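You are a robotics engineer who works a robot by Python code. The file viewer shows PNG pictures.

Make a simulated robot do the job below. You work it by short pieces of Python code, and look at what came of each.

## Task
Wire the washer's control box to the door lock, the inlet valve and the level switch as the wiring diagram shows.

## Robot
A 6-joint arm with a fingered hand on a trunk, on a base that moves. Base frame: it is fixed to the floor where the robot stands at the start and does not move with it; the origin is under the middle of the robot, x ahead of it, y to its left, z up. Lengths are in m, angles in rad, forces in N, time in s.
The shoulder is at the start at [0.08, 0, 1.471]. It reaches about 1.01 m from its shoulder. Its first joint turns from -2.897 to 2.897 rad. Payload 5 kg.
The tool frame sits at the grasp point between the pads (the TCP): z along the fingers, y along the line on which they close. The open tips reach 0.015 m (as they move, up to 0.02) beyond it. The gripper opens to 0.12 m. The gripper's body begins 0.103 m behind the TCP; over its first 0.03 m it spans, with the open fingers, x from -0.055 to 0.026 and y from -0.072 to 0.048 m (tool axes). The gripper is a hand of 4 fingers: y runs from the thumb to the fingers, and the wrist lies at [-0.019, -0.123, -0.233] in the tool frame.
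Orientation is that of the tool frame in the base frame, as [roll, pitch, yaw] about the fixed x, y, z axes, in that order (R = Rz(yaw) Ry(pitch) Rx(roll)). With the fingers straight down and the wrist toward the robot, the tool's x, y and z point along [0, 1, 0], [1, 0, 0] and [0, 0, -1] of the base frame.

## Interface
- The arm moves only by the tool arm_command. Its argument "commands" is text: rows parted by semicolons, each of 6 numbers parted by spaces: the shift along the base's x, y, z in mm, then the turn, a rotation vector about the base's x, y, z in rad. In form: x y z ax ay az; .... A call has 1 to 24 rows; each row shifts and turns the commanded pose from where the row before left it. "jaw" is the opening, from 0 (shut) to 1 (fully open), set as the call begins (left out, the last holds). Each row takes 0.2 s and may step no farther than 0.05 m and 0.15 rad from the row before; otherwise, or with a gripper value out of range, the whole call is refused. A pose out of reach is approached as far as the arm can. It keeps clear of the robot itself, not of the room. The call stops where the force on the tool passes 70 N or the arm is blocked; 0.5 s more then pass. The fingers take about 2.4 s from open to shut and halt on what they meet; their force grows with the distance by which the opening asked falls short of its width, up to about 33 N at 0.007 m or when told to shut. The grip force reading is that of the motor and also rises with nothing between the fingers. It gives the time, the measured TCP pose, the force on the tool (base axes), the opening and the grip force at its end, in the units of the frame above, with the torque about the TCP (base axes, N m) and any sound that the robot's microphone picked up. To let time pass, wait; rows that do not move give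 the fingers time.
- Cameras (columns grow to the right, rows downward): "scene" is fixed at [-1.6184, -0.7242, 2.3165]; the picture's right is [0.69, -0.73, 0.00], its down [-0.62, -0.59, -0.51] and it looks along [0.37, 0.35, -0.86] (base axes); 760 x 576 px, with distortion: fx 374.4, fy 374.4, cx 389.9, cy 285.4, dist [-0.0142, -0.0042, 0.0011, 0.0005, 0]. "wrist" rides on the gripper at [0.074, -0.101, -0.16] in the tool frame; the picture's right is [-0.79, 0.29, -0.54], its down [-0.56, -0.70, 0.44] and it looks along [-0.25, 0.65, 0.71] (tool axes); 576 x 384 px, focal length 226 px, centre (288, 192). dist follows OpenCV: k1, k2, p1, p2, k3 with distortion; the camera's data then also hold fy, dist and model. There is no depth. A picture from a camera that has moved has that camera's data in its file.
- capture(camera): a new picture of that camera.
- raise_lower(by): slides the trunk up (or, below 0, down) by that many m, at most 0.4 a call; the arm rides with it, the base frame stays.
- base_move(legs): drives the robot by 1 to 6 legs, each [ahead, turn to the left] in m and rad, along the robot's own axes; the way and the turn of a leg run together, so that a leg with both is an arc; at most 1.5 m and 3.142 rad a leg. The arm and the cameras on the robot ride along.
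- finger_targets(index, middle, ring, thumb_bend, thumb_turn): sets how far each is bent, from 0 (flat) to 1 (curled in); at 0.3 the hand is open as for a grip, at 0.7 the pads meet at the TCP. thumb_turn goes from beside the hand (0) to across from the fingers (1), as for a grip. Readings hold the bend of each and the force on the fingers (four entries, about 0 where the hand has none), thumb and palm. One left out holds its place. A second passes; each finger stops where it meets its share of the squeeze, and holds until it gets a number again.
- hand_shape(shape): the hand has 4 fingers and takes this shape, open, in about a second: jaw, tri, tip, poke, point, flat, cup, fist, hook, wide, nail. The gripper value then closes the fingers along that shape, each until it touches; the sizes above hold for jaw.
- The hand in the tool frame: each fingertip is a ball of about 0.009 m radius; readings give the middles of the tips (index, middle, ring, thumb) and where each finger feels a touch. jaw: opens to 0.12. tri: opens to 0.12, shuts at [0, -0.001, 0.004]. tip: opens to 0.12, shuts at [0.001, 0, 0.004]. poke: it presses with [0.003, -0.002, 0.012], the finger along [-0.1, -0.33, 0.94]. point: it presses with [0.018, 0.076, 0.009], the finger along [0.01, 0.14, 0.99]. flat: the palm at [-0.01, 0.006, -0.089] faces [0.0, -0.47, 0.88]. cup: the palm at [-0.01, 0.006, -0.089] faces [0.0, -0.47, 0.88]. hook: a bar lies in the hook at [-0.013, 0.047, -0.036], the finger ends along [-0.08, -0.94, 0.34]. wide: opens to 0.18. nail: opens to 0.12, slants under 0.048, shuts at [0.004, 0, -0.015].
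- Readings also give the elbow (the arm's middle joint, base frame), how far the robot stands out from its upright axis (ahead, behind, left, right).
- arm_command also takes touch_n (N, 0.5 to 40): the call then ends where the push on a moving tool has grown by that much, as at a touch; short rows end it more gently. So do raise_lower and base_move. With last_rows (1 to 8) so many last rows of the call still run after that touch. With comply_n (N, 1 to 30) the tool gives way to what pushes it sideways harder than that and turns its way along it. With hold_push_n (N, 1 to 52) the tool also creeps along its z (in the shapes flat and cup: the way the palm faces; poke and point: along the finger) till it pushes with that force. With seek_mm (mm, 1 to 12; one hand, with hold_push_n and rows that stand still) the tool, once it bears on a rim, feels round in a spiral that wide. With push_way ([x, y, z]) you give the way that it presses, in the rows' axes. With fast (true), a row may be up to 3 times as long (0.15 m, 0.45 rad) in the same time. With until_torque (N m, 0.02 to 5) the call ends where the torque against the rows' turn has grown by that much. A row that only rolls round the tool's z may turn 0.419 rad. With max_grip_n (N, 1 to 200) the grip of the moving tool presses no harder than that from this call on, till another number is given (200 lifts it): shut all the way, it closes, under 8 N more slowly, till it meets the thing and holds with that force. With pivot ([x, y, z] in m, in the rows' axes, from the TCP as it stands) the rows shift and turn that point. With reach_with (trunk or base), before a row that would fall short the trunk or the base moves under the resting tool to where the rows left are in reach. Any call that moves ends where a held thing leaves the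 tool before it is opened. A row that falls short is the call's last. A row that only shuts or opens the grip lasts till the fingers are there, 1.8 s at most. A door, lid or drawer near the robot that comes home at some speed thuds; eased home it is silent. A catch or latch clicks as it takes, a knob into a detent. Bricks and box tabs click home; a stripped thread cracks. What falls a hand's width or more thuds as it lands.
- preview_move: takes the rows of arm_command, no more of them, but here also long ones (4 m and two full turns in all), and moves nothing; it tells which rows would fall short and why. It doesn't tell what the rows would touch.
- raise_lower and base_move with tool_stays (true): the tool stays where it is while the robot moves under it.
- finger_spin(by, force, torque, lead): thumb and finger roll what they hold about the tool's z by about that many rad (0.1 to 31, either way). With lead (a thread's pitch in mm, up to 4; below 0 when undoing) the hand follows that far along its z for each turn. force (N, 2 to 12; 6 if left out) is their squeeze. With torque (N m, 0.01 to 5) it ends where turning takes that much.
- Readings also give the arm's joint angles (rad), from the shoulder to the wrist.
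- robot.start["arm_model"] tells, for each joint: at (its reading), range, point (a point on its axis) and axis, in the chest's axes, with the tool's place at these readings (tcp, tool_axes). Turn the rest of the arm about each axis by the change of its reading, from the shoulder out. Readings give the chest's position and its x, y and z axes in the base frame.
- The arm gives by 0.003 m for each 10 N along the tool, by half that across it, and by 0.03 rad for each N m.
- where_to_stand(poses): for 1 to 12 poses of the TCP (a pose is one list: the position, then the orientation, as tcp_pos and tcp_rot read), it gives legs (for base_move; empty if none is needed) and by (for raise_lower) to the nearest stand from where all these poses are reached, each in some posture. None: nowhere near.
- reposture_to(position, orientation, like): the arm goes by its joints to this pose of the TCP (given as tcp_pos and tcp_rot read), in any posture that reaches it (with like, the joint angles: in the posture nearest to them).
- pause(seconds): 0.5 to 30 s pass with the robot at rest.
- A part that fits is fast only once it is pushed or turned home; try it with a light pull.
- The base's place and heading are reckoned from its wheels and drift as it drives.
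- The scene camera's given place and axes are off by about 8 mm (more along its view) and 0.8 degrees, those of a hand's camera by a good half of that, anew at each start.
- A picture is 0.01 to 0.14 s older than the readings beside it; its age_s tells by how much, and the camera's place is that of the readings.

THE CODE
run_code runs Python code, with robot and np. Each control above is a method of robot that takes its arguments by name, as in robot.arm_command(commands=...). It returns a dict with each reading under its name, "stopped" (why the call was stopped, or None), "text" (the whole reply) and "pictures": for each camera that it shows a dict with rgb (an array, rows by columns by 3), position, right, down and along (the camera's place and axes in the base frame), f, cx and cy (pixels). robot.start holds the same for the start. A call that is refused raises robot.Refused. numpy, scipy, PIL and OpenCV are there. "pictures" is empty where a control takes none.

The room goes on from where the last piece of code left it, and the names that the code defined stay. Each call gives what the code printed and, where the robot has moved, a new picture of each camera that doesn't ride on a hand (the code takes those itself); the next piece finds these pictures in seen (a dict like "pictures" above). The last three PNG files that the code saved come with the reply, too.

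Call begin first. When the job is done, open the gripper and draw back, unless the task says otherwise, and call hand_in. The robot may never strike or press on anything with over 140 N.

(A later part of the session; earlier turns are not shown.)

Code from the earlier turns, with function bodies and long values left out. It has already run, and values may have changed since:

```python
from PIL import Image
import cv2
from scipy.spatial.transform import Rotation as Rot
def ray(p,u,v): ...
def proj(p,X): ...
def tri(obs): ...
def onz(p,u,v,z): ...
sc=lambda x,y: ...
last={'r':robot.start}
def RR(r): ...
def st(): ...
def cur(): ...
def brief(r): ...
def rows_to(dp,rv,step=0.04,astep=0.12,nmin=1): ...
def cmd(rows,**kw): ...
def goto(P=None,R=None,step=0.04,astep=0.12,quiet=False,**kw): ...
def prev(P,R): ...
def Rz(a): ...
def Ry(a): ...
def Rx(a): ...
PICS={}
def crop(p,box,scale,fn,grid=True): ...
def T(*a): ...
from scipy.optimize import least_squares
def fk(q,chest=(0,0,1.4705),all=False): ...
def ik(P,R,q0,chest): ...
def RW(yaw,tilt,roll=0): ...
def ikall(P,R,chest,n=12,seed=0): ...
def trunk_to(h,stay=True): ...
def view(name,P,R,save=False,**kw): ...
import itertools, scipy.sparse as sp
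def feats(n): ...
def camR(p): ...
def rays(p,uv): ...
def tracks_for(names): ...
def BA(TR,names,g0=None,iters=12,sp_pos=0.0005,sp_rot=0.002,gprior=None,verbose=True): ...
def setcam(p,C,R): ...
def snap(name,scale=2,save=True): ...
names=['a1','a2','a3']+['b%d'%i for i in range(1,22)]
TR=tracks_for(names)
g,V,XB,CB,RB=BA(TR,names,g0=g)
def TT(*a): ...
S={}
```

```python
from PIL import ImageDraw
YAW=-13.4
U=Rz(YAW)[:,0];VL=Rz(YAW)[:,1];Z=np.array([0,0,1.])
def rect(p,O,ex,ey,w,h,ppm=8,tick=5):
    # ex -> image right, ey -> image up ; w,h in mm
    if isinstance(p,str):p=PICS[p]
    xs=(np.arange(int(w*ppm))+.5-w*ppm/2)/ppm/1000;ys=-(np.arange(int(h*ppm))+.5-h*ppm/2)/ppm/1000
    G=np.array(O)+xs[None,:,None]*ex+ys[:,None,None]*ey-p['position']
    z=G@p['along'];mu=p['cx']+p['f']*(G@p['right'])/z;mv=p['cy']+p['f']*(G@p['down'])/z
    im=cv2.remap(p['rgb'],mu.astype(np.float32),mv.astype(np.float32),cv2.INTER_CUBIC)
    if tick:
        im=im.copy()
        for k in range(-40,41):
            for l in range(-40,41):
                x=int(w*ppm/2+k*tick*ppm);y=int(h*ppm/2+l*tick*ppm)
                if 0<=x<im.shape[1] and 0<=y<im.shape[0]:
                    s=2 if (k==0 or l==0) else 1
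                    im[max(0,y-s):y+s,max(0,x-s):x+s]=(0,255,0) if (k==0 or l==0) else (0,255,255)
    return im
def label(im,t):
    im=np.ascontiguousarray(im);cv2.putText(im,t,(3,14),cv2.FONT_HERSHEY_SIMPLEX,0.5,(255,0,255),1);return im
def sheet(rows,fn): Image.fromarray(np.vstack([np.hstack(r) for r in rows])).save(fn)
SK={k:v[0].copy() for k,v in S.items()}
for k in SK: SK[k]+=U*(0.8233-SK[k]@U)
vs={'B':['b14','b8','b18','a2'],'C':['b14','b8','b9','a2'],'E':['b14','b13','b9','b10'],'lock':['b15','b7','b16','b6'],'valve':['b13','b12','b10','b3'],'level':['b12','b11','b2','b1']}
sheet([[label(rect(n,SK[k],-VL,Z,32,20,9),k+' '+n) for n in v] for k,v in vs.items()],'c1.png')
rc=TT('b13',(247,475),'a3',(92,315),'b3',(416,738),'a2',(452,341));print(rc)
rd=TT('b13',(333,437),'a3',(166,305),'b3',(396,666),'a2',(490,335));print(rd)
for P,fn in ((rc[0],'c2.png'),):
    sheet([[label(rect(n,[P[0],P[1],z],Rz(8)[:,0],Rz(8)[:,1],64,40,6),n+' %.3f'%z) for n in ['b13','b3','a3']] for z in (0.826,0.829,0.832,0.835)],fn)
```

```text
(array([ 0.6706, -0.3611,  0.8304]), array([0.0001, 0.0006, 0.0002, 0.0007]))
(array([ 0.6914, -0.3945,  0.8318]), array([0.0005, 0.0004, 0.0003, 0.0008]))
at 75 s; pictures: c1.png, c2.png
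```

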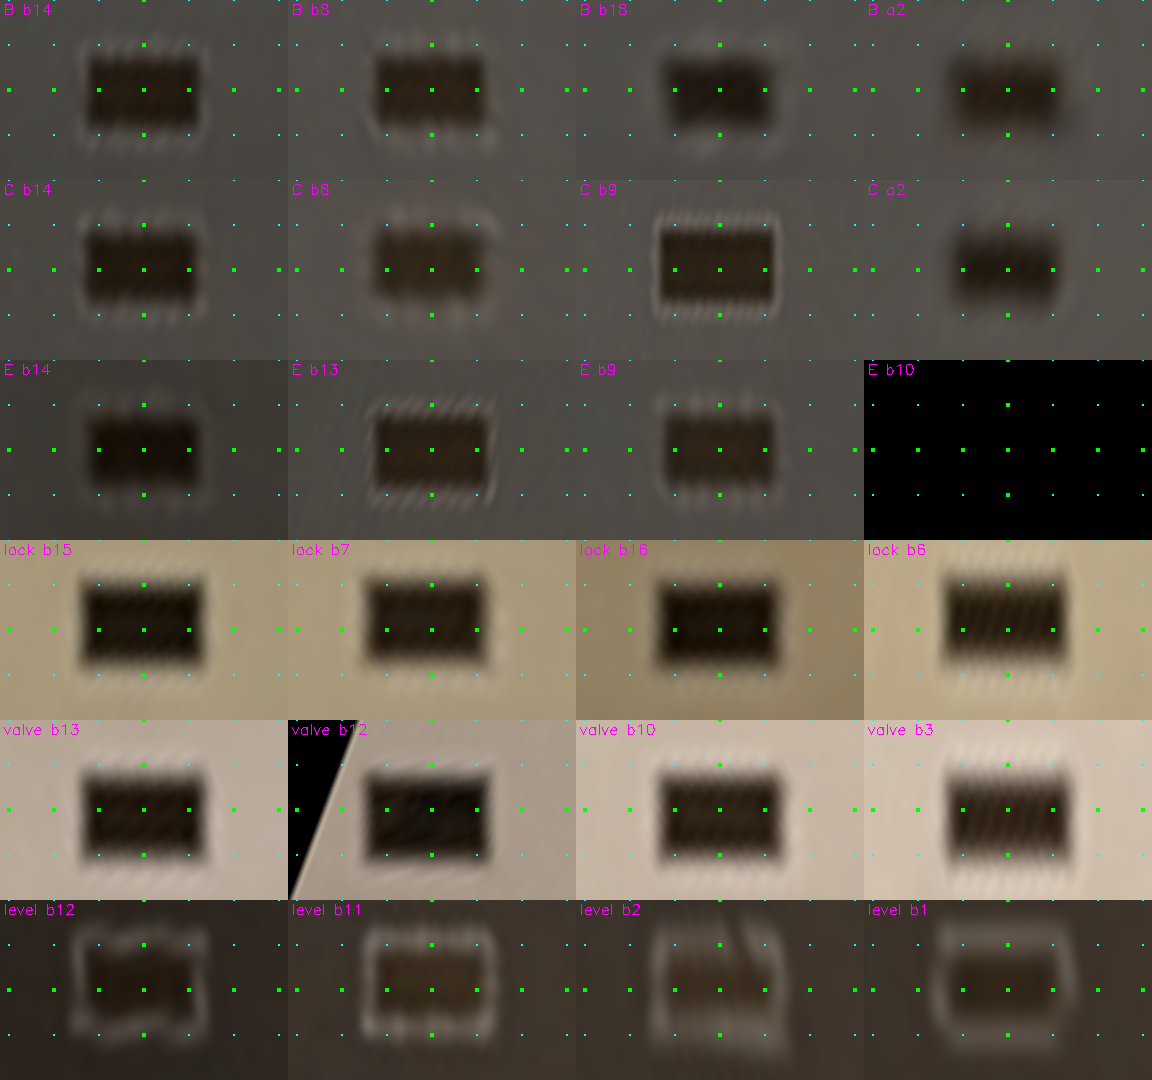

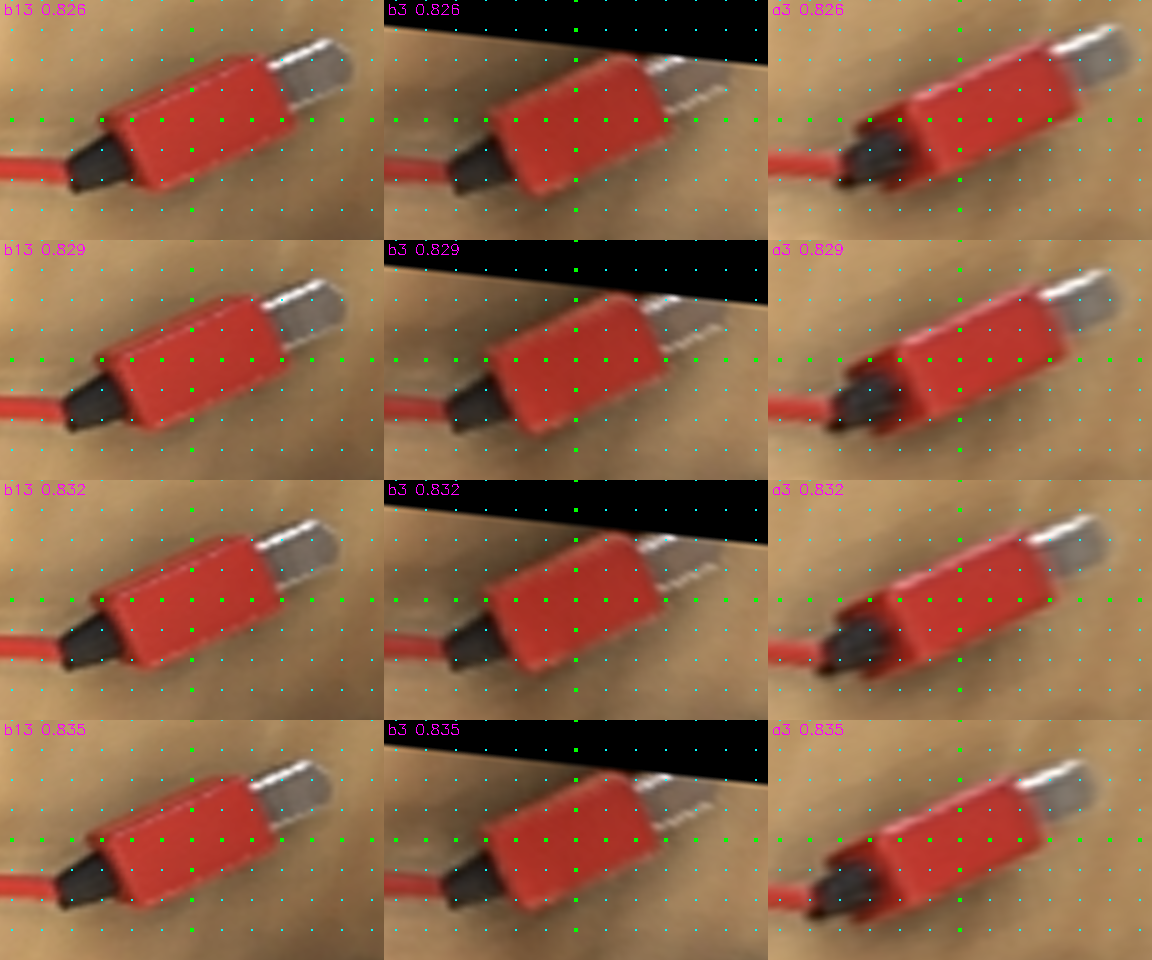

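```python
from scipy.optimize import minimize
from scipy.spatial import ConvexHull
def colmask(rgb,col):
    x=rgb.astype(np.float32)+4;r,g_,b=x[...,0],x[...,1],x[...,2]
    if col=='red': v=(r-g_)/(r+g_); m=(v-0.22)/0.2
    elif col=='blue': v=(b-r)/(b+r); m=(v+0.12)/0.3
    else: v=(g_-b)/(g_+b); m=(v-0.28)/0.17
    return np.clip(m,0,1)*np.clip((x.max(-1)-35)/25,0,1)
def projN(p,X):
    d=np.asarray(X)-p['position'];z=d@p['along']
    return np.c_[p['cx']+p['f']*(d@p['right'])/z,p['cy']+p['f']*(d@p['down'])/z]
CORN=np.array(list(itertools.product((-.5,.5),repeat=3)))
def sil(uv,pix):
    h=ConvexHull(uv);d=(pix@h.equations[:,:2].T+h.equations[:,2]).max(1)
    return 1/(1+np.exp(np.clip(d/0.35,-30,30)))
def plugR(yaw,pitch=0,roll=0): return Rz(yaw)@Ry(-pitch)@Rx(roll)
DIM=np.array([0.025,0.0145,0.009])
def roi(n,P,R,col,dim=None,pad=5):
    p=PICS[n];uv=projN(p,P+(CORN*(DIM if dim is None else dim))@R.T)
    x0,y0=np.maximum(uv.min(0).astype(int)-pad-6,0);x1,y1=np.minimum(uv.max(0).astype(int)+pad+7,[576,384])
    if x1-x0<5 or y1-y0<5: return None
    m=colmask(p['rgb'][y0:y1,x0:x1],col)
    nl,lab=cv2.connectedComponents(cv2.morphologyEx((m>.5).astype(np.uint8),cv2.MORPH_OPEN,np.ones((3,3))))
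    if nl<2: return None
    yy,xx=np.mgrid[y0:y1,x0:x1];pix=np.c_[xx.ravel(),yy.ravel()].astype(float)
    s0=sil(uv,pix).reshape(m.shape)
    k=1+np.argmax([s0[lab==i].sum() for i in range(1,nl)])
    keep=cv2.dilate((lab==k).astype(np.uint8),np.ones((5,5)))>0
    return p,pix,(m*keep).ravel()
def fitplug(views,P,yaw,col,freedim=False,flat=True,z=None):
    x=np.r_[np.array(P)*1000,yaw,0,0,DIM*1000]
    free=[0,1,3]+([2] if z is None else [])+([] if flat else [4,5])+([6,7,8] if freedim else [])
    if z is not None: x[2]=z*1000
    for rep in range(2):
        D=[roi(n,x[:3]/1000,plugR(*x[3:6]),col) for n in views];D=[d for d in D if d]
        def f(y):
            xx=x.copy();xx[free]=y
            C=xx[:3]/1000+(CORN*xx[6:]/1000)@plugR(*xx[3:6]).T
            return np.concatenate([sil(projN(p,C),pix)-m for p,pix,m in D])
        s=least_squares(f,x[free],diff_step=None,x_scale=1.0);x[free]=s.x
    return x,s.cost
def overlay(n,P,R,sc=8,half=30,dim=None,extra=None):
    p=PICS[n];c=projN(p,[P])[0];x0,y0=int(c[0])-half,int(c[1])-half
    im=np.array(Image.fromarray(p['rgb']).crop((x0,y0,x0+2*half,y0+2*half)).resize((2*half*sc,2*half*sc),Image.BICUBIC))
    dim=DIM if dim is None else dim
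    def box(c0,dm,colr):
        uv=(projN(p,P+(c0+CORN*dm)@R.T)-[x0,y0]+.5)*sc
        for i,j in itertools.combinations(range(8),2):
            if np.abs(CORN[i]-CORN[j]).sum()==1: cv2.line(im,tuple(np.round(uv[i]).astype(int).tolist()),tuple(np.round(uv[j]).astype(int).tolist()),colr,1,cv2.LINE_AA)
    box(np.zeros(3),dim,(0,255,0));box(np.array([dim[0]/2+TIP[0]/2,0,0]),TIP,(0,255,255))
    if extra is not None:
        for X in extra:
            u=(projN(p,[X])[0]-[x0,y0]+.5)*sc;cv2.circle(im,(int(u[0]),int(u[1])),3,(255,0,255),-1)
    return label(im,n)
TIP=np.array([0.011,0.0085,0.004])
ya=TT('b17',(402,607),'b18',(291,514),'a2',(152,508))[0];yb=TT('b17',(424,692),'b18',(364,541),'a2',(226,518))[0]
ba=TT('b21',(510,461),'a2',(395,531),'b3',(722,740))[0];bb=TT('b21',(454,486),'a2',(429,490),'b3',(657,710))[0]
init={'r1':(rc[0],30,'red',['b13','a3','a2','b15','b6','b7']),'r2':(rd[0],30,'red',['b13','a3','a2','b3','b15','b8']),
'y1':(ya,172,'yellow',['b17','b18','a2','b7']),'y2':(yb,172,'yellow',['b17','b18','a2','b7']),'b1':(ba,-105,'blue',['b21','a2','b7','a1']),'b2':(bb,-105,'blue',['b21','a2','b3','b7'])}
PL={}
for k,(P,yw,col,vw) in init.items():
    x,c=fitplug(vw,P-[0,0,0.002],yw,col,freedim=True);PL[k]=x;print(k,x.round(2),round(c,1))
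sheet([[overlay(n,PL[k][:3]/1000,plugR(*PL[k][3:6]),6,30,PL[k][6:]/1000) for n in init[k][3][:4]] for k in ('r1','y1','b2')],'c1.png')
```

```text
r1 [ 670.3  -361.49  829.34   32.21    0.      0.     23.71   12.98   15.26] 35.6
r2 [ 691.48 -395.32  829.16   32.28    0.      0.     24.34   13.06   14.96] 28.9
y1 [ 478.46 -215.34  826.75  184.      0.      0.     24.93   13.49    9.11] 53.8
y2 [ 481.51 -255.28  826.08  182.8     0.      0.     25.74   12.85    8.67] 57.2
b1 [ 495.37 -365.08  828.52 -111.91    0.      0.     25.41   13.32   16.8 ] 10.2
b2 [ 532.11 -379.96  828.59 -112.13    0.      0.     25.39   12.99   17.15] 9.4
at 75 s; pictures: c1.png
```

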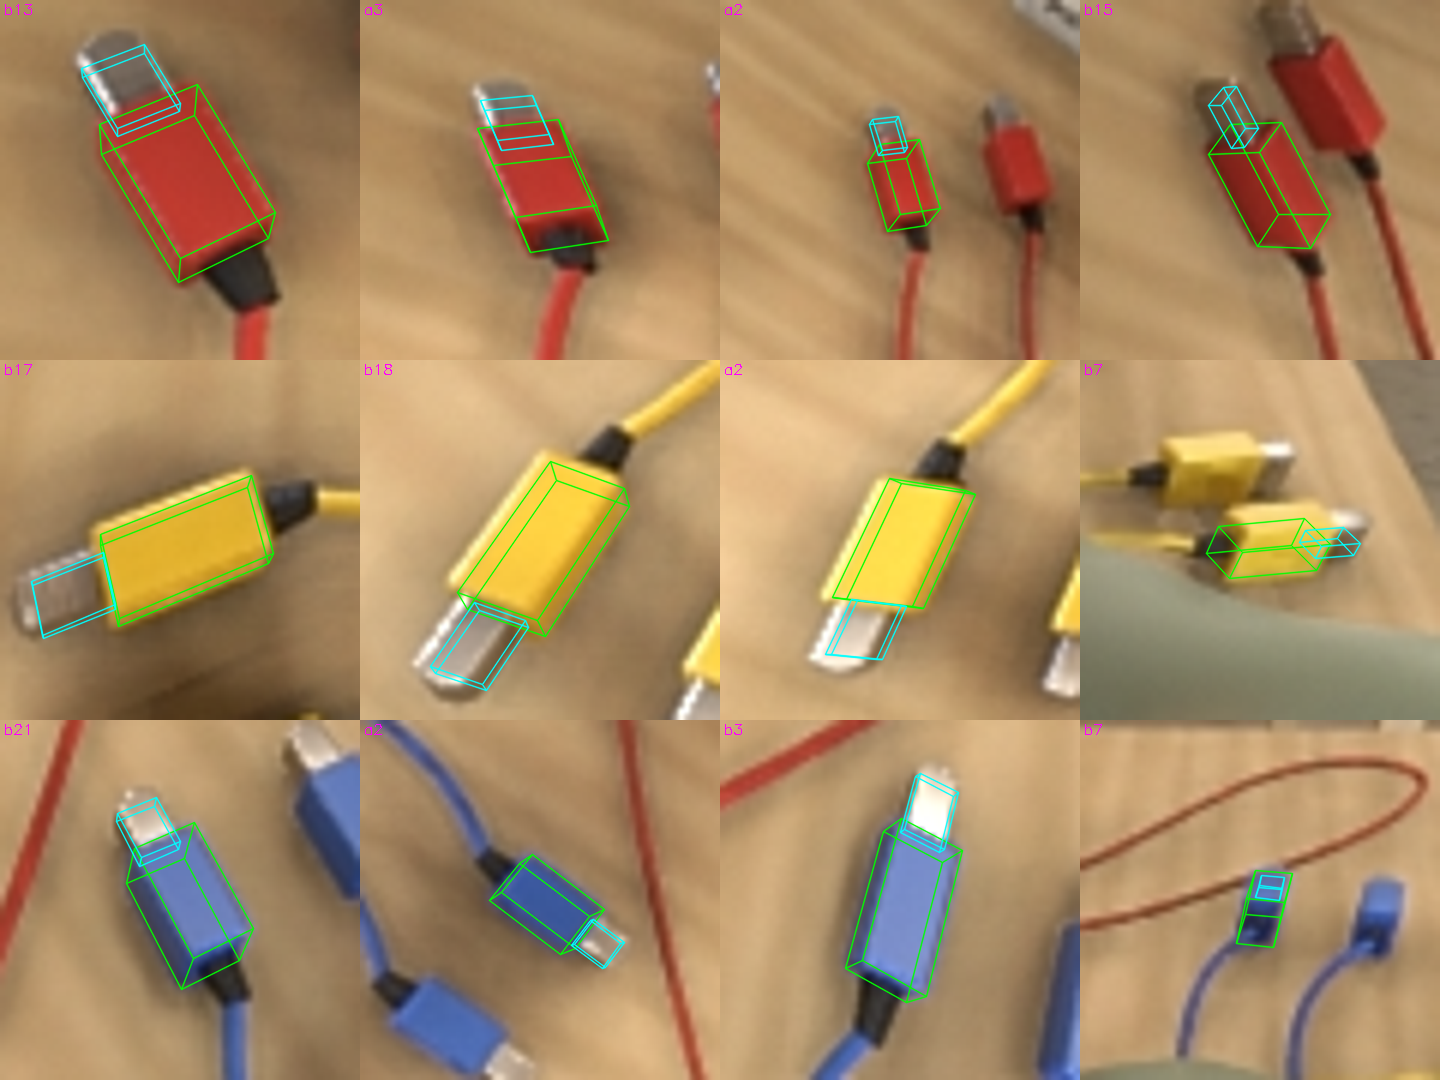

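```python
DIM=np.array([0.025,0.013,0.016])
def rawcrop(n,P,half=22,sc=8):
    p=PICS[n];c=projN(p,[P])[0];x0,y0=int(c[0])-half,int(c[1])-half
    return label(np.array(Image.fromarray(p['rgb']).crop((x0,y0,x0+2*half,y0+2*half)).resize((2*half*sc,2*half*sc),Image.LANCZOS)),n)
P=PL['r2'][:3]/1000+plugR(32)@[0.008,0,0]
sheet([[rawcrop(n,P) for n in ('b15','b8','b9','b10')],[rawcrop(n,P) for n in ('b4','b5','b13','b3')],[rawcrop(n,PL['y1'][:3]/1000+[-.008,0,0.002]) for n in ('b7','b19','b20','b18')]],'c1.png')
```

```text
at 75 s; pictures: c1.png
```

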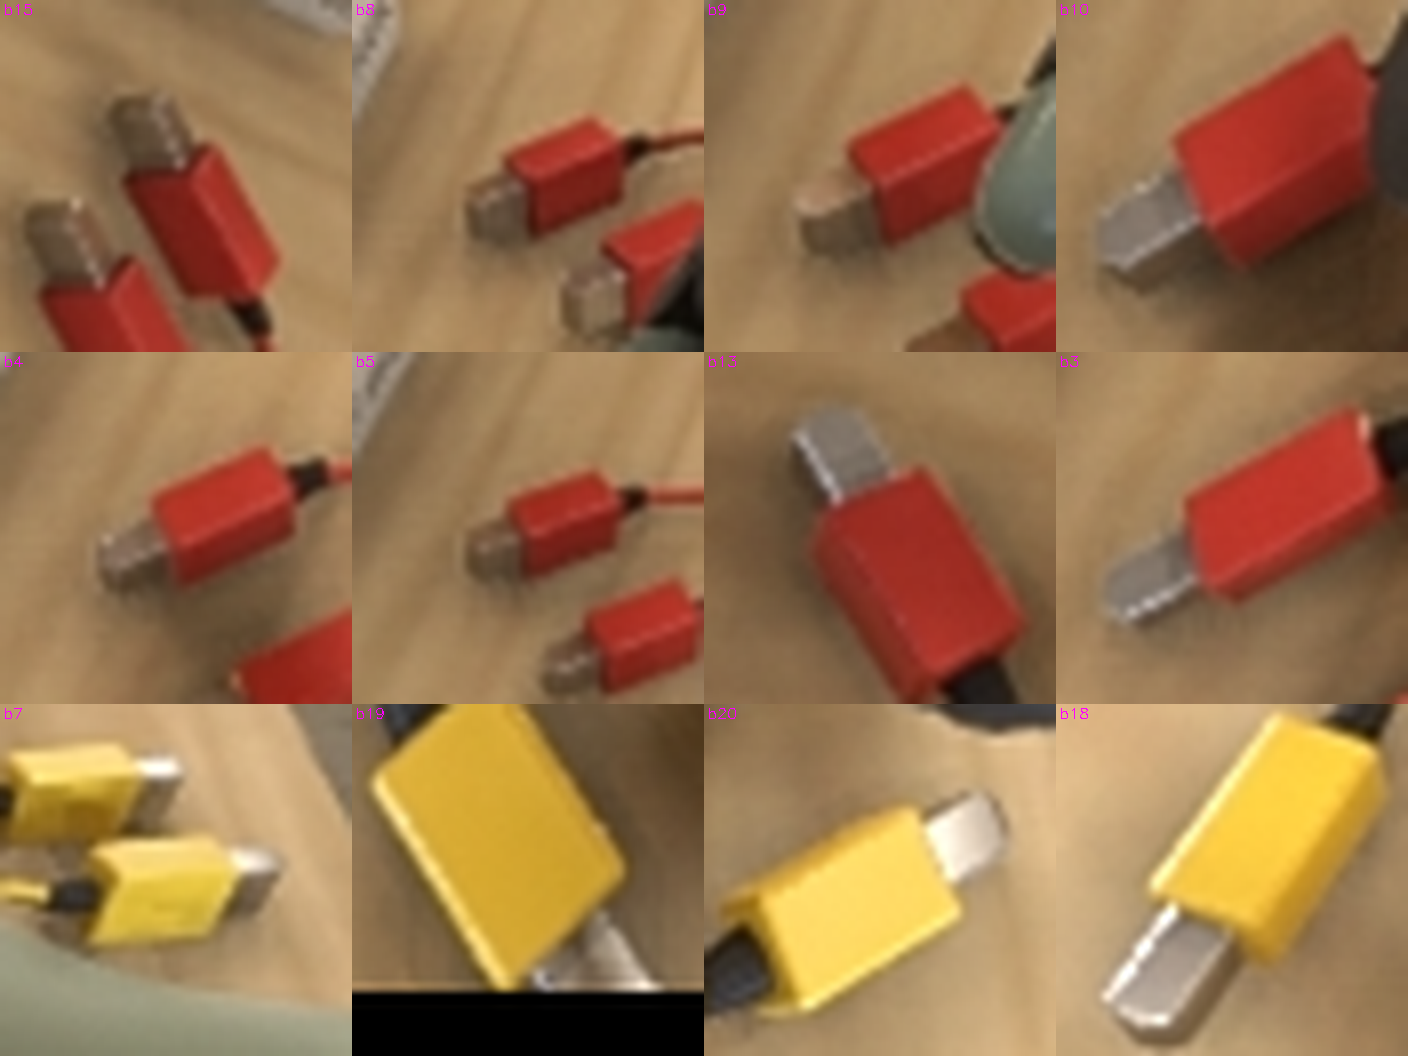

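```python
k='r2';P=PL[k][:3]/1000;Rp=plugR(PL[k][3])
rows=[]
rows.append([label(rect(n,P+Rp@[0.012,0.004,0],-Rp[:,0],Z,44,28,8),n+' tipside') for n in ('b15','b8','b9','b7')])
rows.append([label(rect(n,P+Rp@[0.0,0.0065,0],-Rp[:,0],Z,44,28,8),n+' bodyside') for n in ('b15','b8','b9','b7')])
rows.append([label(rect(n,P+Rp@[0.012,0.0,0.006],-Rp[:,0],-Rp[:,1],44,28,8),n+' tiptop') for n in ('b13','b10','b3','b9')])
rows.append([label(rect(n,P+Rp@[0.0,0.0,0.008],-Rp[:,0],-Rp[:,1],44,28,8),n+' bodytop') for n in ('b13','b10','b3','b9')])
sheet(rows,'c1.png')
print(TT('b13',(192,293),'b14',(526,410),'a3',(83,200),'a2',(444,246)))
print(TT('b21',(446,228),'b7',(879,142),'b8',(919,206),'b6',(816,245)))
print(TT('b17',(363,206),'a1',(19,467)))
```

```text
(array([ 0.7707, -0.3237,  0.8239]), array([0.0012, 0.0005, 0.0005, 0.0012]))
(array([ 0.3393, -0.5584,  0.8177]), array([0.0008, 0.    , 0.0006, 0.0012]))
(array([0.5042, 0.1284, 0.8153]), array([0.0004, 0.0004]))
at 75 s; pictures: c1.png
```

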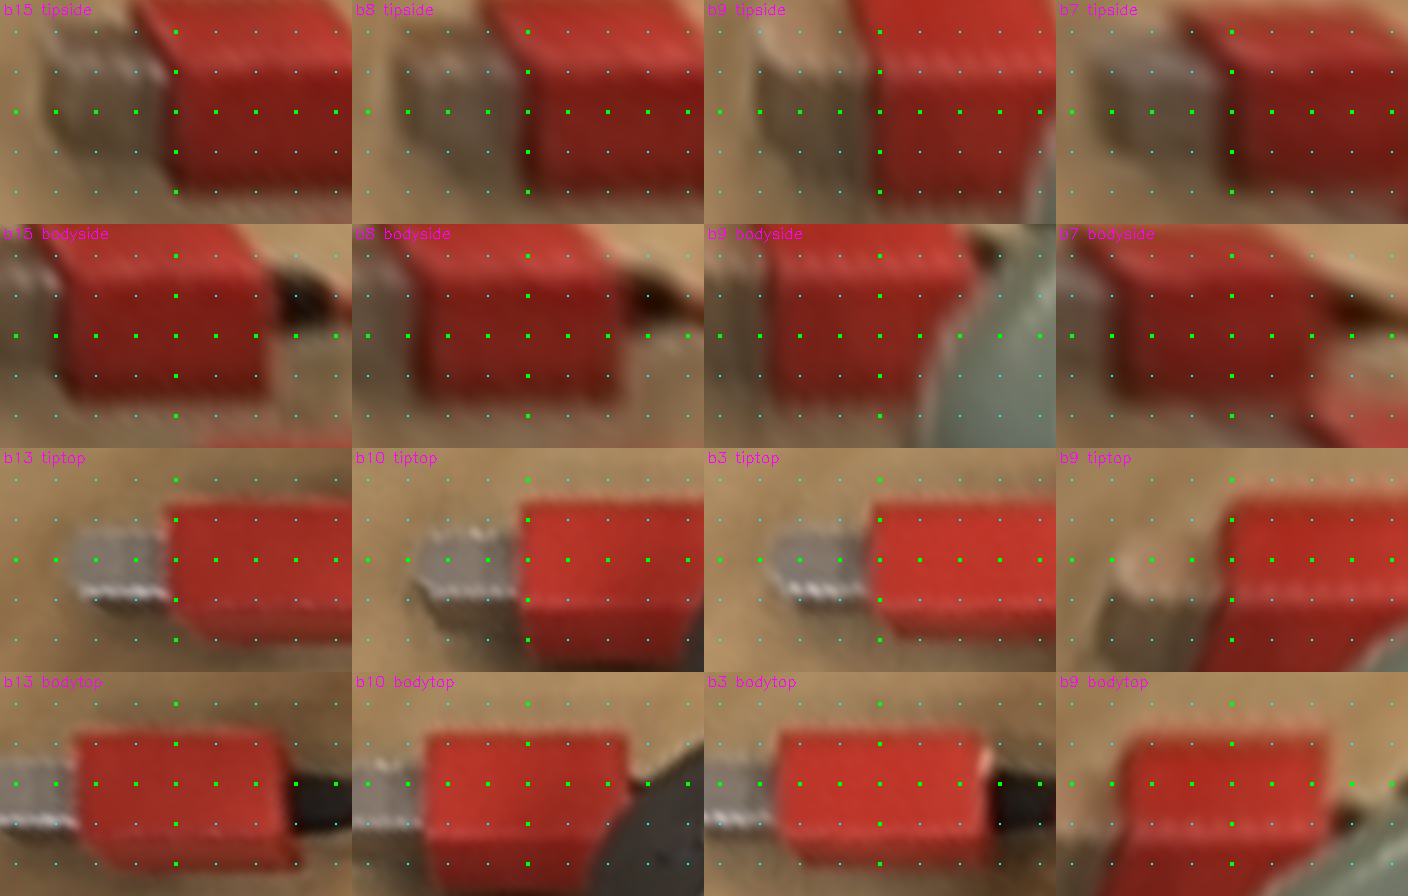

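```python
TIP=np.array([0.014,0.008,0.012])
goto([0.58,-0.42,0.93],RW(10,10))
trunk_to(1.42)
r=robot.hand_shape(shape='poke');last['r']=r;print(r['fingertips'],r['finger_gap'])
goto([0.60,-0.52,0.86],RW(32,10))
r=st();print(r['fingertips'],r['joint angles'])
def tips(r=None):
    r=r or last['r'];return np.array(r['tcp_pos'])+np.array(r['fingertips'])@RR(r).T
print(tips())
snap('c1')
```

```text
t 78.2 pos [ 0.5807 -0.4196  0.9297] rot [-3.141 -0.178  0.179] F [0.7, -0.2, -0.4] gap 0.0323 g 0.1 stop None
t 80.1 pos [ 0.5809 -0.4197  0.9299] rot [-3.141 -0.178  0.179] F [0.0, 0.3, -0.9] gap 0.0323 g 0.0 stop None
chest [0.001, -0.0001, 1.4206]
[[0.0038, 0.0067, 0.0048], [-0.0116, -0.0038, -0.0504], [-0.0325, -0.0091, -0.0619], [0.0136, 0.0016, -0.0459]] 0.0
t 83.6 pos [ 0.5994 -0.5212  0.8601] rot [ 3.142 -0.174  0.556] F [-0.2, -0.4, 0.1] gap 0.0 g 0.0 stop None
[[0.0043, 0.0005, 0.0039], [-0.0126, -0.0043, -0.0555], [-0.0334, -0.0088, -0.0653], [0.0085, -0.0043, -0.0488]] [0.836, 0.6, 0.0, 1.021, 0.033, -0.956, 0.229]
[[ 0.6038 -0.5193  0.8571]
 [ 0.5784 -0.5295  0.9127]
 [ 0.5572 -0.5374  0.9187]
 [ 0.5971 -0.5179  0.9097]]
at 84 s; pictures: scene, c1.png
```

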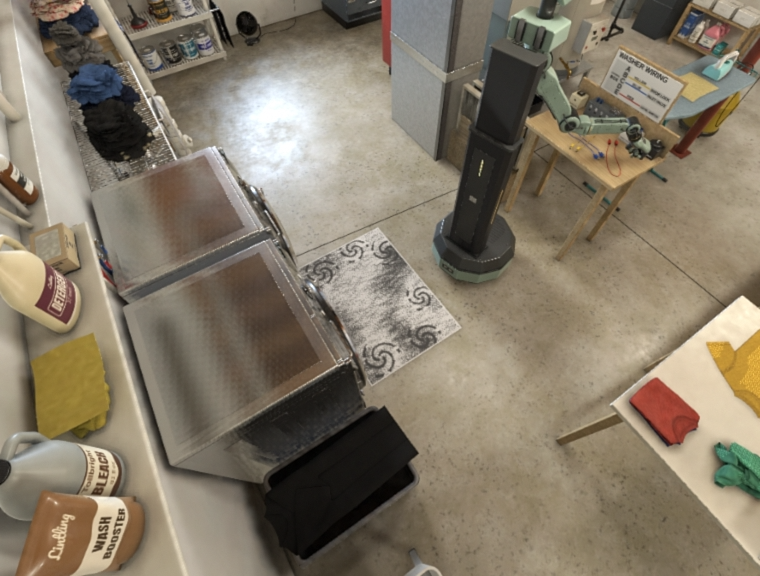

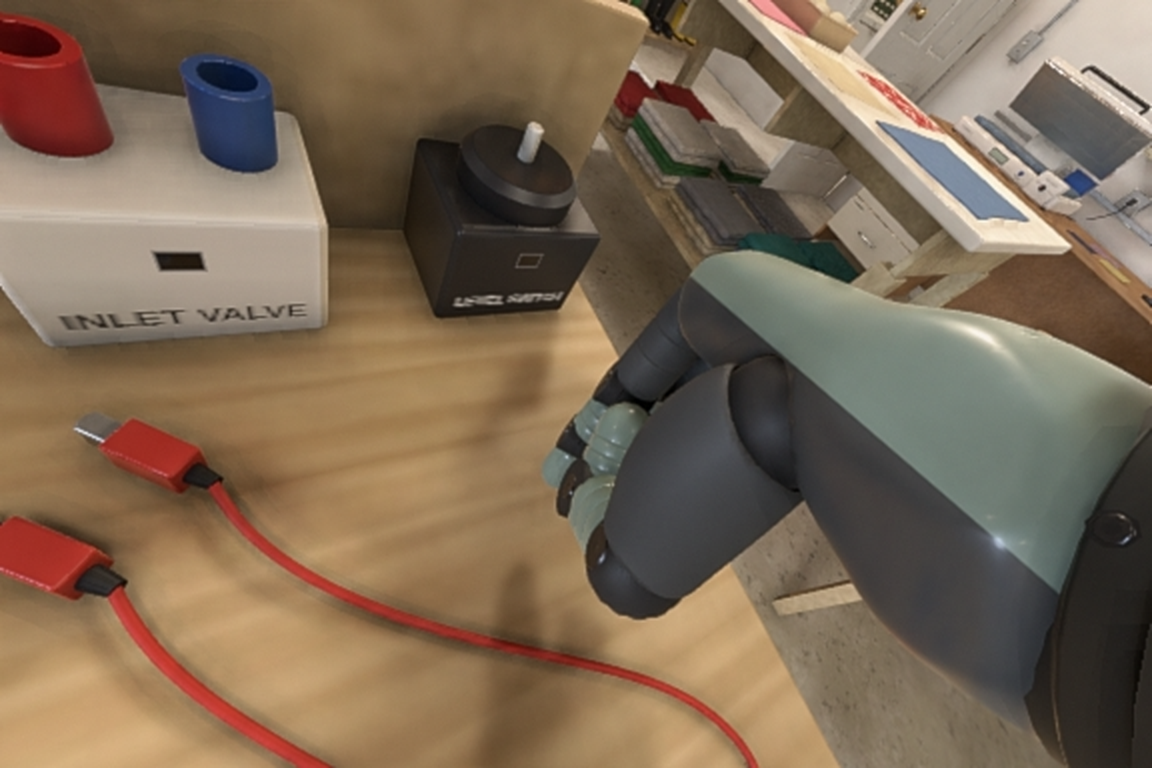

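```python
def rel(dp,n=1,**kw):
    r=cmd(rows_to(np.array(dp,float),np.zeros(3),1,1,n),**kw);return r
def show(r): 
    brief(r);print('   ff',r['finger forces'],'tips',tips(r)[[0,3]].round(4).tolist(),{k:r[k] for k in r if k in('mean force','sound','sounds','touch','touches')})
r=rel([0,0,-0.020],2);show(r)
for i in range(12):
    r=rel([0,0,-0.001]);show(r)
    if r['force'][2]>2 or r['finger forces'][0]>1.5: break
print(r['text'])
```

```text
t 85.5 pos [ 0.598  -0.5198  0.8402] rot [ 3.142 -0.174  0.556] F [-0.7, 0.4, 0.2] gap 0.0 g 0.1 stop None
   ff [0.1, 0.0, 0.0, 0.0, 0.1, 0.0] tips [[0.6024, -0.5176, 0.8371], [0.5957, -0.5162, 0.8897]] {}
t 86.0 pos [ 0.5979 -0.5213  0.8391] rot [ 3.142 -0.174  0.556] F [-0.6, -0.6, 0.0] gap 0.0 g 0.0 stop None
   ff [0.0, 0.0, 0.0, 0.0, 0.1, 0.0] tips [[0.6023, -0.5191, 0.836], [0.5956, -0.5177, 0.8886]] {}
t 86.5 pos [ 0.5995 -0.5207  0.838 ] rot [ 3.142 -0.174  0.556] F [-0.5, 0.5, 1.2] gap 0.0 g 0.0 stop None
   ff [0.0, 0.0, 0.0, 0.0, 0.0, 0.0] tips [[0.6039, -0.5185, 0.8349], [0.5972, -0.5171, 0.8875]] {}
t 87.0 pos [ 0.599  -0.5203  0.8382] rot [ 3.142 -0.174  0.556] F [0.2, -0.7, 0.7] gap 0.0 g 0.0 stop None
   ff [0.1, 0.1, 0.1, 0.0, 0.0, 0.1] tips [[0.6034, -0.5181, 0.8351], [0.5967, -0.5167, 0.8877]] {}
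t 87.7 pos [ 0.5987 -0.5202  0.8365] rot [ 3.142 -0.174  0.556] F [0.3, 1.4, -1.2] gap 0.0 g 0.0 stop None
   ff [0.1, 0.0, 0.1, 0.0, 0.1, 0.0] tips [[0.6031, -0.518, 0.8334], [0.5964, -0.5166, 0.886]] {}
t 88.1 pos [ 0.5983 -0.5212  0.8349] rot [ 3.142 -0.174  0.556] F [0.1, -0.7, -0.3] gap 0.0 g 0.0 stop None
   ff [0.1, 0.1, 0.0, 0.0, 0.1, 0.1] tips [[0.6027, -0.519, 0.8318], [0.596, -0.5176, 0.8844]] {}
t 88.6 pos [ 0.5989 -0.5212  0.8346] rot [ 3.142 -0.174  0.556] F [-0.6, -0.3, -0.3] gap 0.0 g 0.0 stop None
   ff [0.0, 0.1, 0.0, 0.0, 0.1, 0.1] tips [[0.6033, -0.519, 0.8315], [0.5966, -0.5176, 0.8841]] {}
t 88.9 pos [ 0.5989 -0.5213  0.8347] rot [ 3.142 -0.174  0.556] F [0.9, 0.2, 0.4] gap 0.0 g 0.0 stop None
   ff [0.0, 0.0, 0.0, 0.0, 0.1, 0.0] tips [[0.6033, -0.5191, 0.8316], [0.5966, -0.5177, 0.8842]] {}
t 89.6 pos [ 0.6009 -0.52    0.8318] rot [ 3.142 -0.174  0.556] F [0.0, 0.2, 0.3] gap 0.0 g 0.1 stop None
   ff [0.7, 0.1, 0.0, 0.0, 0.0, 0.0] tips [[0.6042, -0.517, 0.8291], [0.5986, -0.5164, 0.8813]] {'touch': [[-0.0036, 0.0007, 0.012], None, None, None]}
t 90.3 pos [ 0.6012 -0.52    0.8318] rot [ 3.14  -0.176  0.556] F [0.0, -0.1, 2.2] gap 0.0 g 0.1 stop None
   ff [3.1, 0.0, 0.0, 0.0, 0.0, 0.0] tips [[0.6045, -0.517, 0.8291], [0.5987, -0.5164, 0.8813]] {'touch': [[-0.0026, 0.0023, 0.0128], None, None, None]}
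time: 90.3
tcp_pos: [0.6012, -0.52, 0.8318]
tcp_rot: [3.14, -0.176, 0.556]
force: [0.0, -0.1, 2.2]
ft_torque: [0.0, 0.01, -0.01]
finger_gap: 0.0
grasp_force: 0.1
shape: poke
bend: [0.71, 0.93, 0.95, 1.0, 1.0]
finger forces: [3.1, 0.0, 0.0, 0.0, 0.0, 0.0]
fingertips: [[0.0038, -0.0008, 0.0034], [-0.0126, -0.0043, -0.0555], [-0.0334, -0.0088, -0.0653], [0.0085, -0.0043, -0.0488]]
touch: [[-0.0026, 0.0023, 0.0128], -, -, -]
joint angles: [0.836, 0.609, 0.0, 0.923, 0.037, -0.866, 0.225]
elbow: [0.2583, -0.1954, 1.1115]
joints allow a turn about the tool's z of: [0.873, -0.698]
trunk travel left (down, up): [-0.702, 0.138]
robot x, y, heading: [0.0013, 0.0007, 0.003]
stands out: [0.633, 0.296, 0.338, 0.594]
chest position: [0.0005, 0.0002, 1.4207]
chest axes: [[1.0, 0.0, 0.0002], [0.0, 1.0, -0.0001], [-0.0002, 0.0001, 1.0]]
at 90 s; pictures: scene
```

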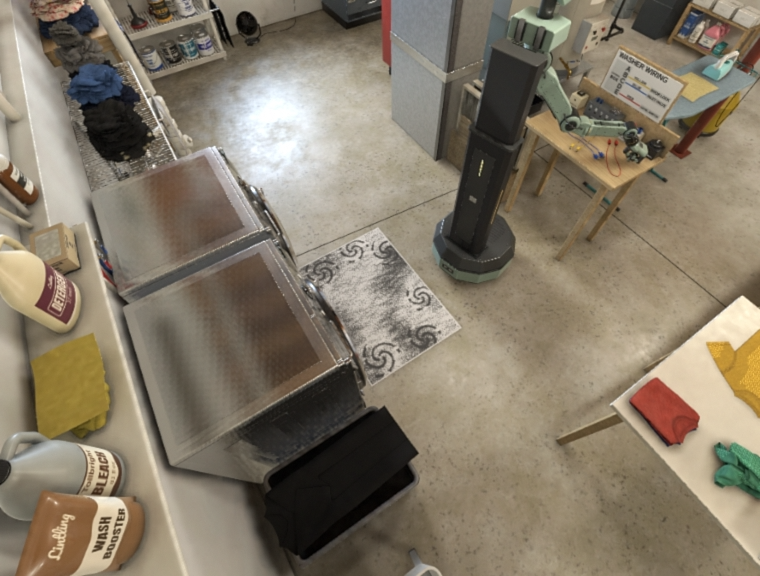

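```python
ZT=0.820
EST={'P':None,'R':None,'var':1.0}
def est_reset():
    r=last['r'];EST['P']=np.array(r['tcp_pos']);EST['R']=RR(r);EST['var']=0.25
def est_update(r,dp,dR,dist,ang):
    Pm,Rm=np.array(r['tcp_pos']),RR(r)
    Pp=EST['P']+dp;Rp=dR@EST['R']
    v=EST['var']+0.02+(dist*1000*0.004)**2+(ang*1.0)**2
    if r['stopped'] or np.linalg.norm(Pm-Pp)>0.003 or np.linalg.norm(Rot.from_matrix(Rm@Rp.T).as_rotvec())>0.015: est_reset();return
    k=v/(v+0.25);EST['var']=(1-k)*v
    EST['P']=Pp+k*(Pm-Pp);EST['R']=Rot.from_rotvec(k*Rot.from_matrix(Rm@Rp.T).as_rotvec()).as_matrix()@Rp
def cur(): return EST['P'].copy(),EST['R'].copy()
def cmd(rows,**kw):
    for i in range(0,len(rows),24):
        ch=rows[i:i+24];A=np.array([[float(x) for x in s.split()] for s in ch])
        r=robot.arm_command(commands='; '.join(ch),**kw); last['r']=r
        dR=np.eye(3)
        for a in A: dR=Rot.from_rotvec(a[3:]).as_matrix()@dR
        est_update(r,A[:,:3].sum(0)/1000,dR,np.linalg.norm(A[:,:3],axis=1).sum()/1000,np.linalg.norm(A[:,3:],axis=1).sum())
        if 'hold_push_n' in kw or 'comply_n' in kw: est_reset()
        for l in r['text'].split('\n'):
            if any(w in l.lower() for w in ('sound','click','thud','reach','heard','short','felt','seek','left the')) and not l.startswith('trunk'): print('  >>',l)
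        if r['stopped']: print('STOPPED',r['stopped']); break
    return r
def trunk_to(h,stay=True):
    d=h-last['r']['chest position'][2]
    if abs(d)<0.005: return
    r=robot.raise_lower(by=float(d),tool_stays=stay);last['r']=r;est_reset();print('chest',r['chest position'],r['stopped'])
def shape(s):
    r=robot.hand_shape(shape=s);last['r']=r;r=st();return r
def snap(name,scale=2,save=True):
    r=robot.capture(camera='wrist'); p=r['pictures']['wrist']
    p['tcp_raw'],p['R_raw']=np.array(last['r']['tcp_pos']),RR(last['r']); p['tips']=last['r'].get('fingertips')
    R0=camR(p);p['pos0']=np.array(p['position']);p['R0']=R0
    p['tcp'],p['R']=cur()
    setcam(p,p['tcp']+p['R']@CT,p['R']@CR)
    PICS[name]=p
    if save: Image.fromarray(p['rgb']).resize((576*scale,384*scale),Image.LANCZOS).save(name+'.png')
    return p
# camera mount in the tool frame
L=[(PICS[n]['R'].T@(PICS[n]['pos0']-PICS[n]['tcp']),PICS[n]['R'].T@PICS[n]['R0']) for n in names]
ct=np.array([l[0] for l in L]);print(ct.mean(0),ct.std(0)); crm=Rot.from_matrix([l[1] for l in L]);print((crm*crm.mean().inv()).as_rotvec().std(0))
CT=ct.mean(0)+crm.mean().as_matrix()@g[:3];CR=crm.mean().as_matrix()@Rot.from_rotvec(g[3:6]).as_matrix()
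print(CT,CR)
est_reset()
rel([0,0,0.05],2);r=st();print(r['fingertips'])
def tip_to(X,R=None,i=0,**kw):
    R=cur()[1] if R is None else R
    return goto(np.array(X)-R@np.array(last['r']['fingertips'][i]),R,**kw)
def path(pts,step=0.001,**kw):
    rows=[]
    for a,b in zip(pts[:-1],pts[1:]): rows+=rows_to(np.array(b)-np.array(a),np.zeros(3),step)
    return cmd(rows,**kw)
def topple_pts(x,side,s0=-20):
    P=np.r_[x[:2]/1000,ZT];yv=plugR(x[3])[:,1]*side
    return [P+yv*s/1000+Z*h/1000 for s,h in ((s0,14.5),(-15.5,14.5),(-10.4,18.2),(-5.2,20.5),(-0.5,21.5),(3,23))]
pts=topple_pts(PL['r1'],+1)
Rt=RW(32,15,-10)
tip_to(pts[0]+[0,0,0.045],Rt);tip_to(pts[0]+[0,0,0.012],Rt);r=tip_to(pts[0],Rt,step=0.004);show(r)
snap('c2')
```

```text
[ 0.0734 -0.1016 -0.1603] [0.0009 0.0008 0.001 ]
[0.0011 0.0017 0.0013]
[ 0.0738 -0.1046 -0.1631] [[-0.7834 -0.5634 -0.2624]
 [ 0.2871 -0.7025  0.6512]
 [-0.5512  0.4348  0.7121]]
[[0.0042, 0.0007, 0.0037], [-0.0126, -0.0043, -0.0555], [-0.0334, -0.0088, -0.0653], [0.0085, -0.0043, -0.0488]]
t 93.0 pos [ 0.6738 -0.3811  0.882 ] rot [ 2.962 -0.258  0.606] F [-0.6, 0.4, 0.1] gap 0.0 g 0.0 stop None
t 93.7 pos [ 0.6759 -0.38    0.849 ] rot [ 2.964 -0.258  0.605] F [0.2, 0.6, -1.1] gap 0.0 g 0.1 stop None
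t 94.7 pos [ 0.6756 -0.379   0.8382] rot [ 2.964 -0.258  0.605] F [0.1, -0.5, 0.6] gap 0.0 g 0.2 stop None
t 94.7 pos [ 0.6756 -0.379   0.8382] rot [ 2.964 -0.258  0.605] F [0.1, -0.5, 0.6] gap 0.0 g 0.2 stop None
   ff [0.0, 0.1, 0.0, 0.0, 0.1, 0.0] tips [[0.6804, -0.3773, 0.8359], [0.6651, -0.3706, 0.8861]] {}
at 95 s; pictures: scene, c2.png
```

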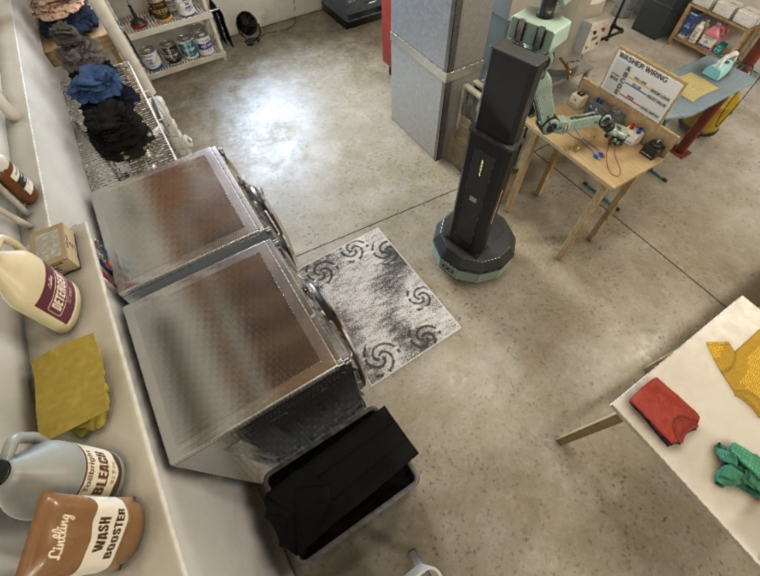

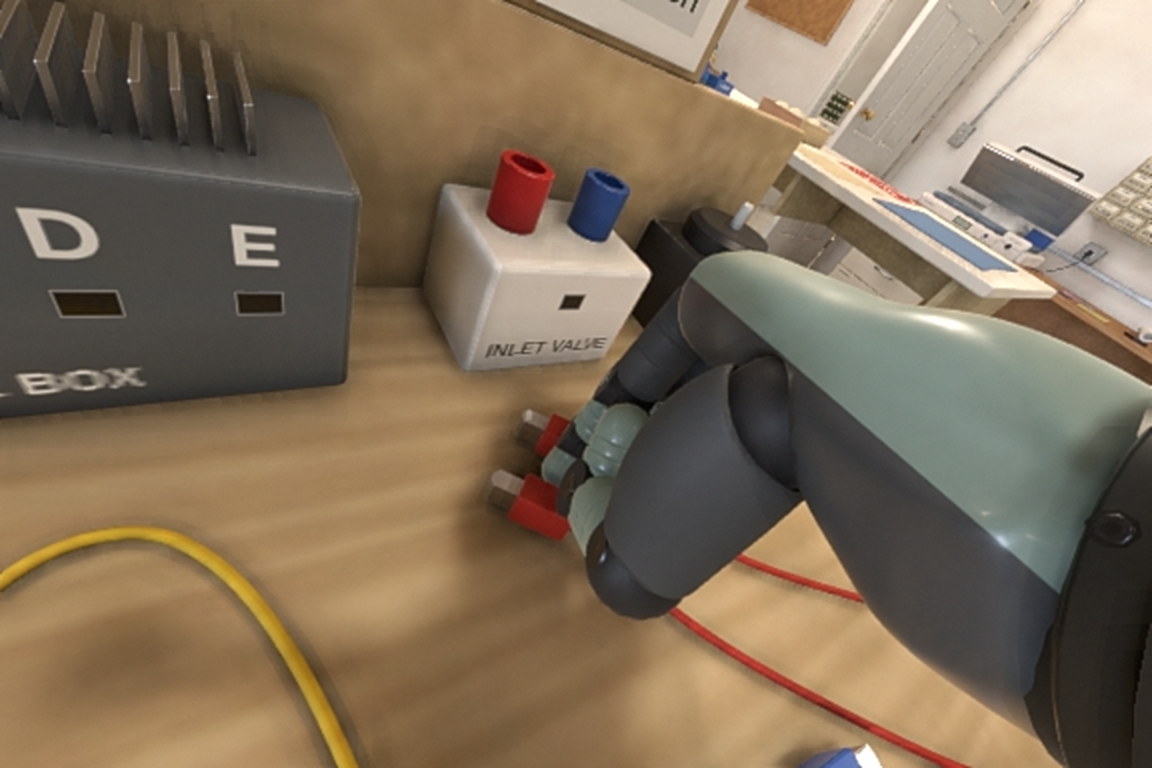

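```python
ims=[]
c0=np.r_[PL['r1'][:2]/1000,0.828]
for i in range(len(pts)-1):
    r=path(pts[i:i+2],0.0015);snap('t%d'%i,save=False);ims.append(rawcrop('t%d'%i,c0,36,5));print(r['finger forces'],tips(r)[0]-pts[i+1])
rel([0,0,0.05],2);st();snap('t5',save=False);ims.append(rawcrop('t5',c0,36,5))
sheet([ims[:3],ims[3:]],'c1.png')
for n in names[3:]: print(n,(PICS[n]['R'].T@(PICS[n]['pos0']-PICS[n]['tcp'])*1000).round(1),end=' ')
```

```text
[0.0, 0.0, 0.1, 0.1, 0.0, 0.1] [-0.0001  0.0006 -0.0003]
[0.0, 0.0, 0.0, 0.0, 0.1, 0.0] [0.0002 0.0001 0.0009]
[0.1, 0.1, 0.1, 0.0, 0.0, 0.0] [0.0001 0.0005 0.0004]
[0.6, 0.0, 0.0, 0.0, 0.0, 0.0] [0.0008 0.0015 0.0001]
[0.0, 0.0, 0.0, 0.0, 0.0, 0.0] [0.0004 0.0011 0.0013]
b1 [  72.7 -102.7 -161.3] b2 [  73.8 -100.7 -160.8] b3 [  73.4 -101.9 -160.7] b4 [  73.7 -101.  -161.3] b5 [  73.2 -101.2 -160.3] b6 [  71.8 -102.  -161.2] b7 [  74.1 -100.2 -162.1] b8 [  72.9 -100.1 -162.3] b9 [  72.3 -101.8 -160.5] b10 [  73.3 -101.1 -161.5] b11 [  72.1 -101.8 -159.6] b12 [  72.5 -101.5 -160.5] b13 [  73.2 -101.9 -158.6] b14 [  74.9 -101.5 -159.7] b15 [  73.9 -102.3 -159.7] b16 [  74.4 -102.3 -159.7] b17 [  74.6 -102.5 -158.6] b18 [  74.7 -102.  -158.9] b19 [  72.5 -101.9 -159. ] b20 [  73.4 -101.1 -160.6] b21 [  72.3  -99.8 -159.2]
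at 101 s; pictures: scene, c1.png
```

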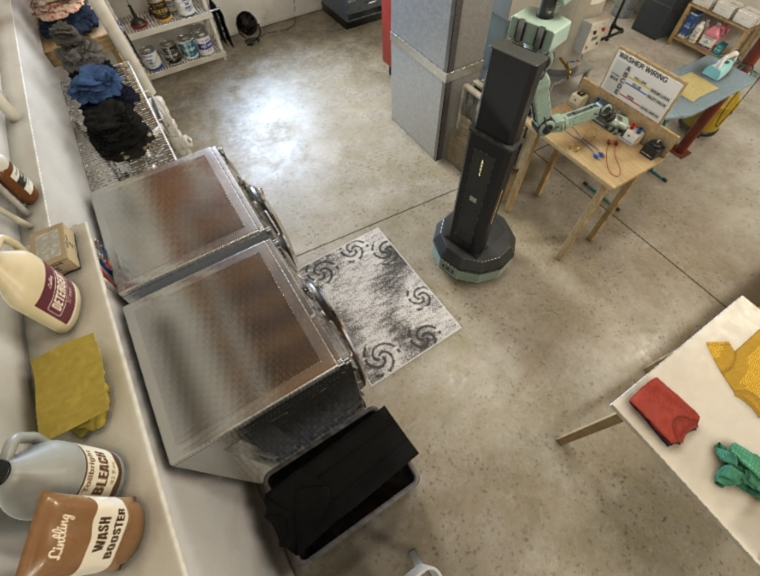

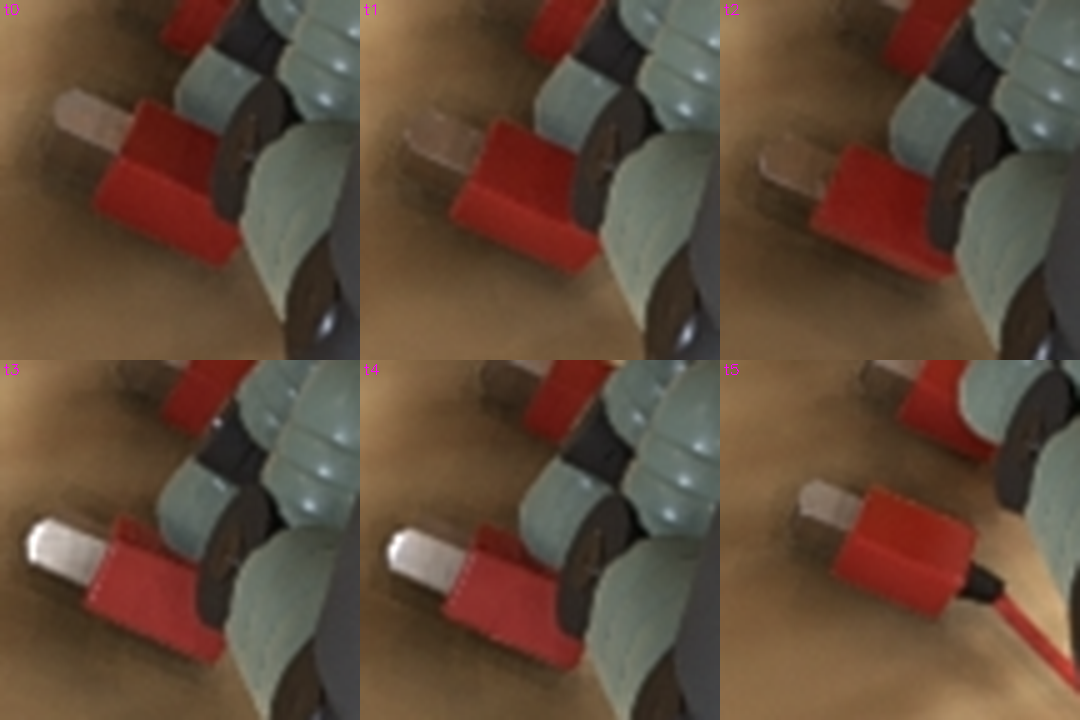

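```python
def rolled(x,side,th):
    # pose of plug rolled by th about its lower edge on that side
    R0=plugR(x[3]);P=np.r_[x[:2]/1000,ZT+0.008];e=P+R0@[0,side*0.0065,-0.008]
    R=plugR(x[3],0,-side*th);return e+R@[0,-side*0.0065,0.008],R
sheet([[overlay(n,*rolled(PL['r1'],1,th),6,30) for n,th in (('t0',0),('t1',20),('t2',40))],[overlay(n,*rolled(PL['r1'],1,th),6,30) for n,th in (('t3',60),('t4',65),('t5',0))]],'c1.png')
Image.fromarray(PICS['t5']['rgb']).resize((1152,768),Image.LANCZOS).save('c2.png')
```

```text
at 101 s; pictures: c1.png, c2.png
```

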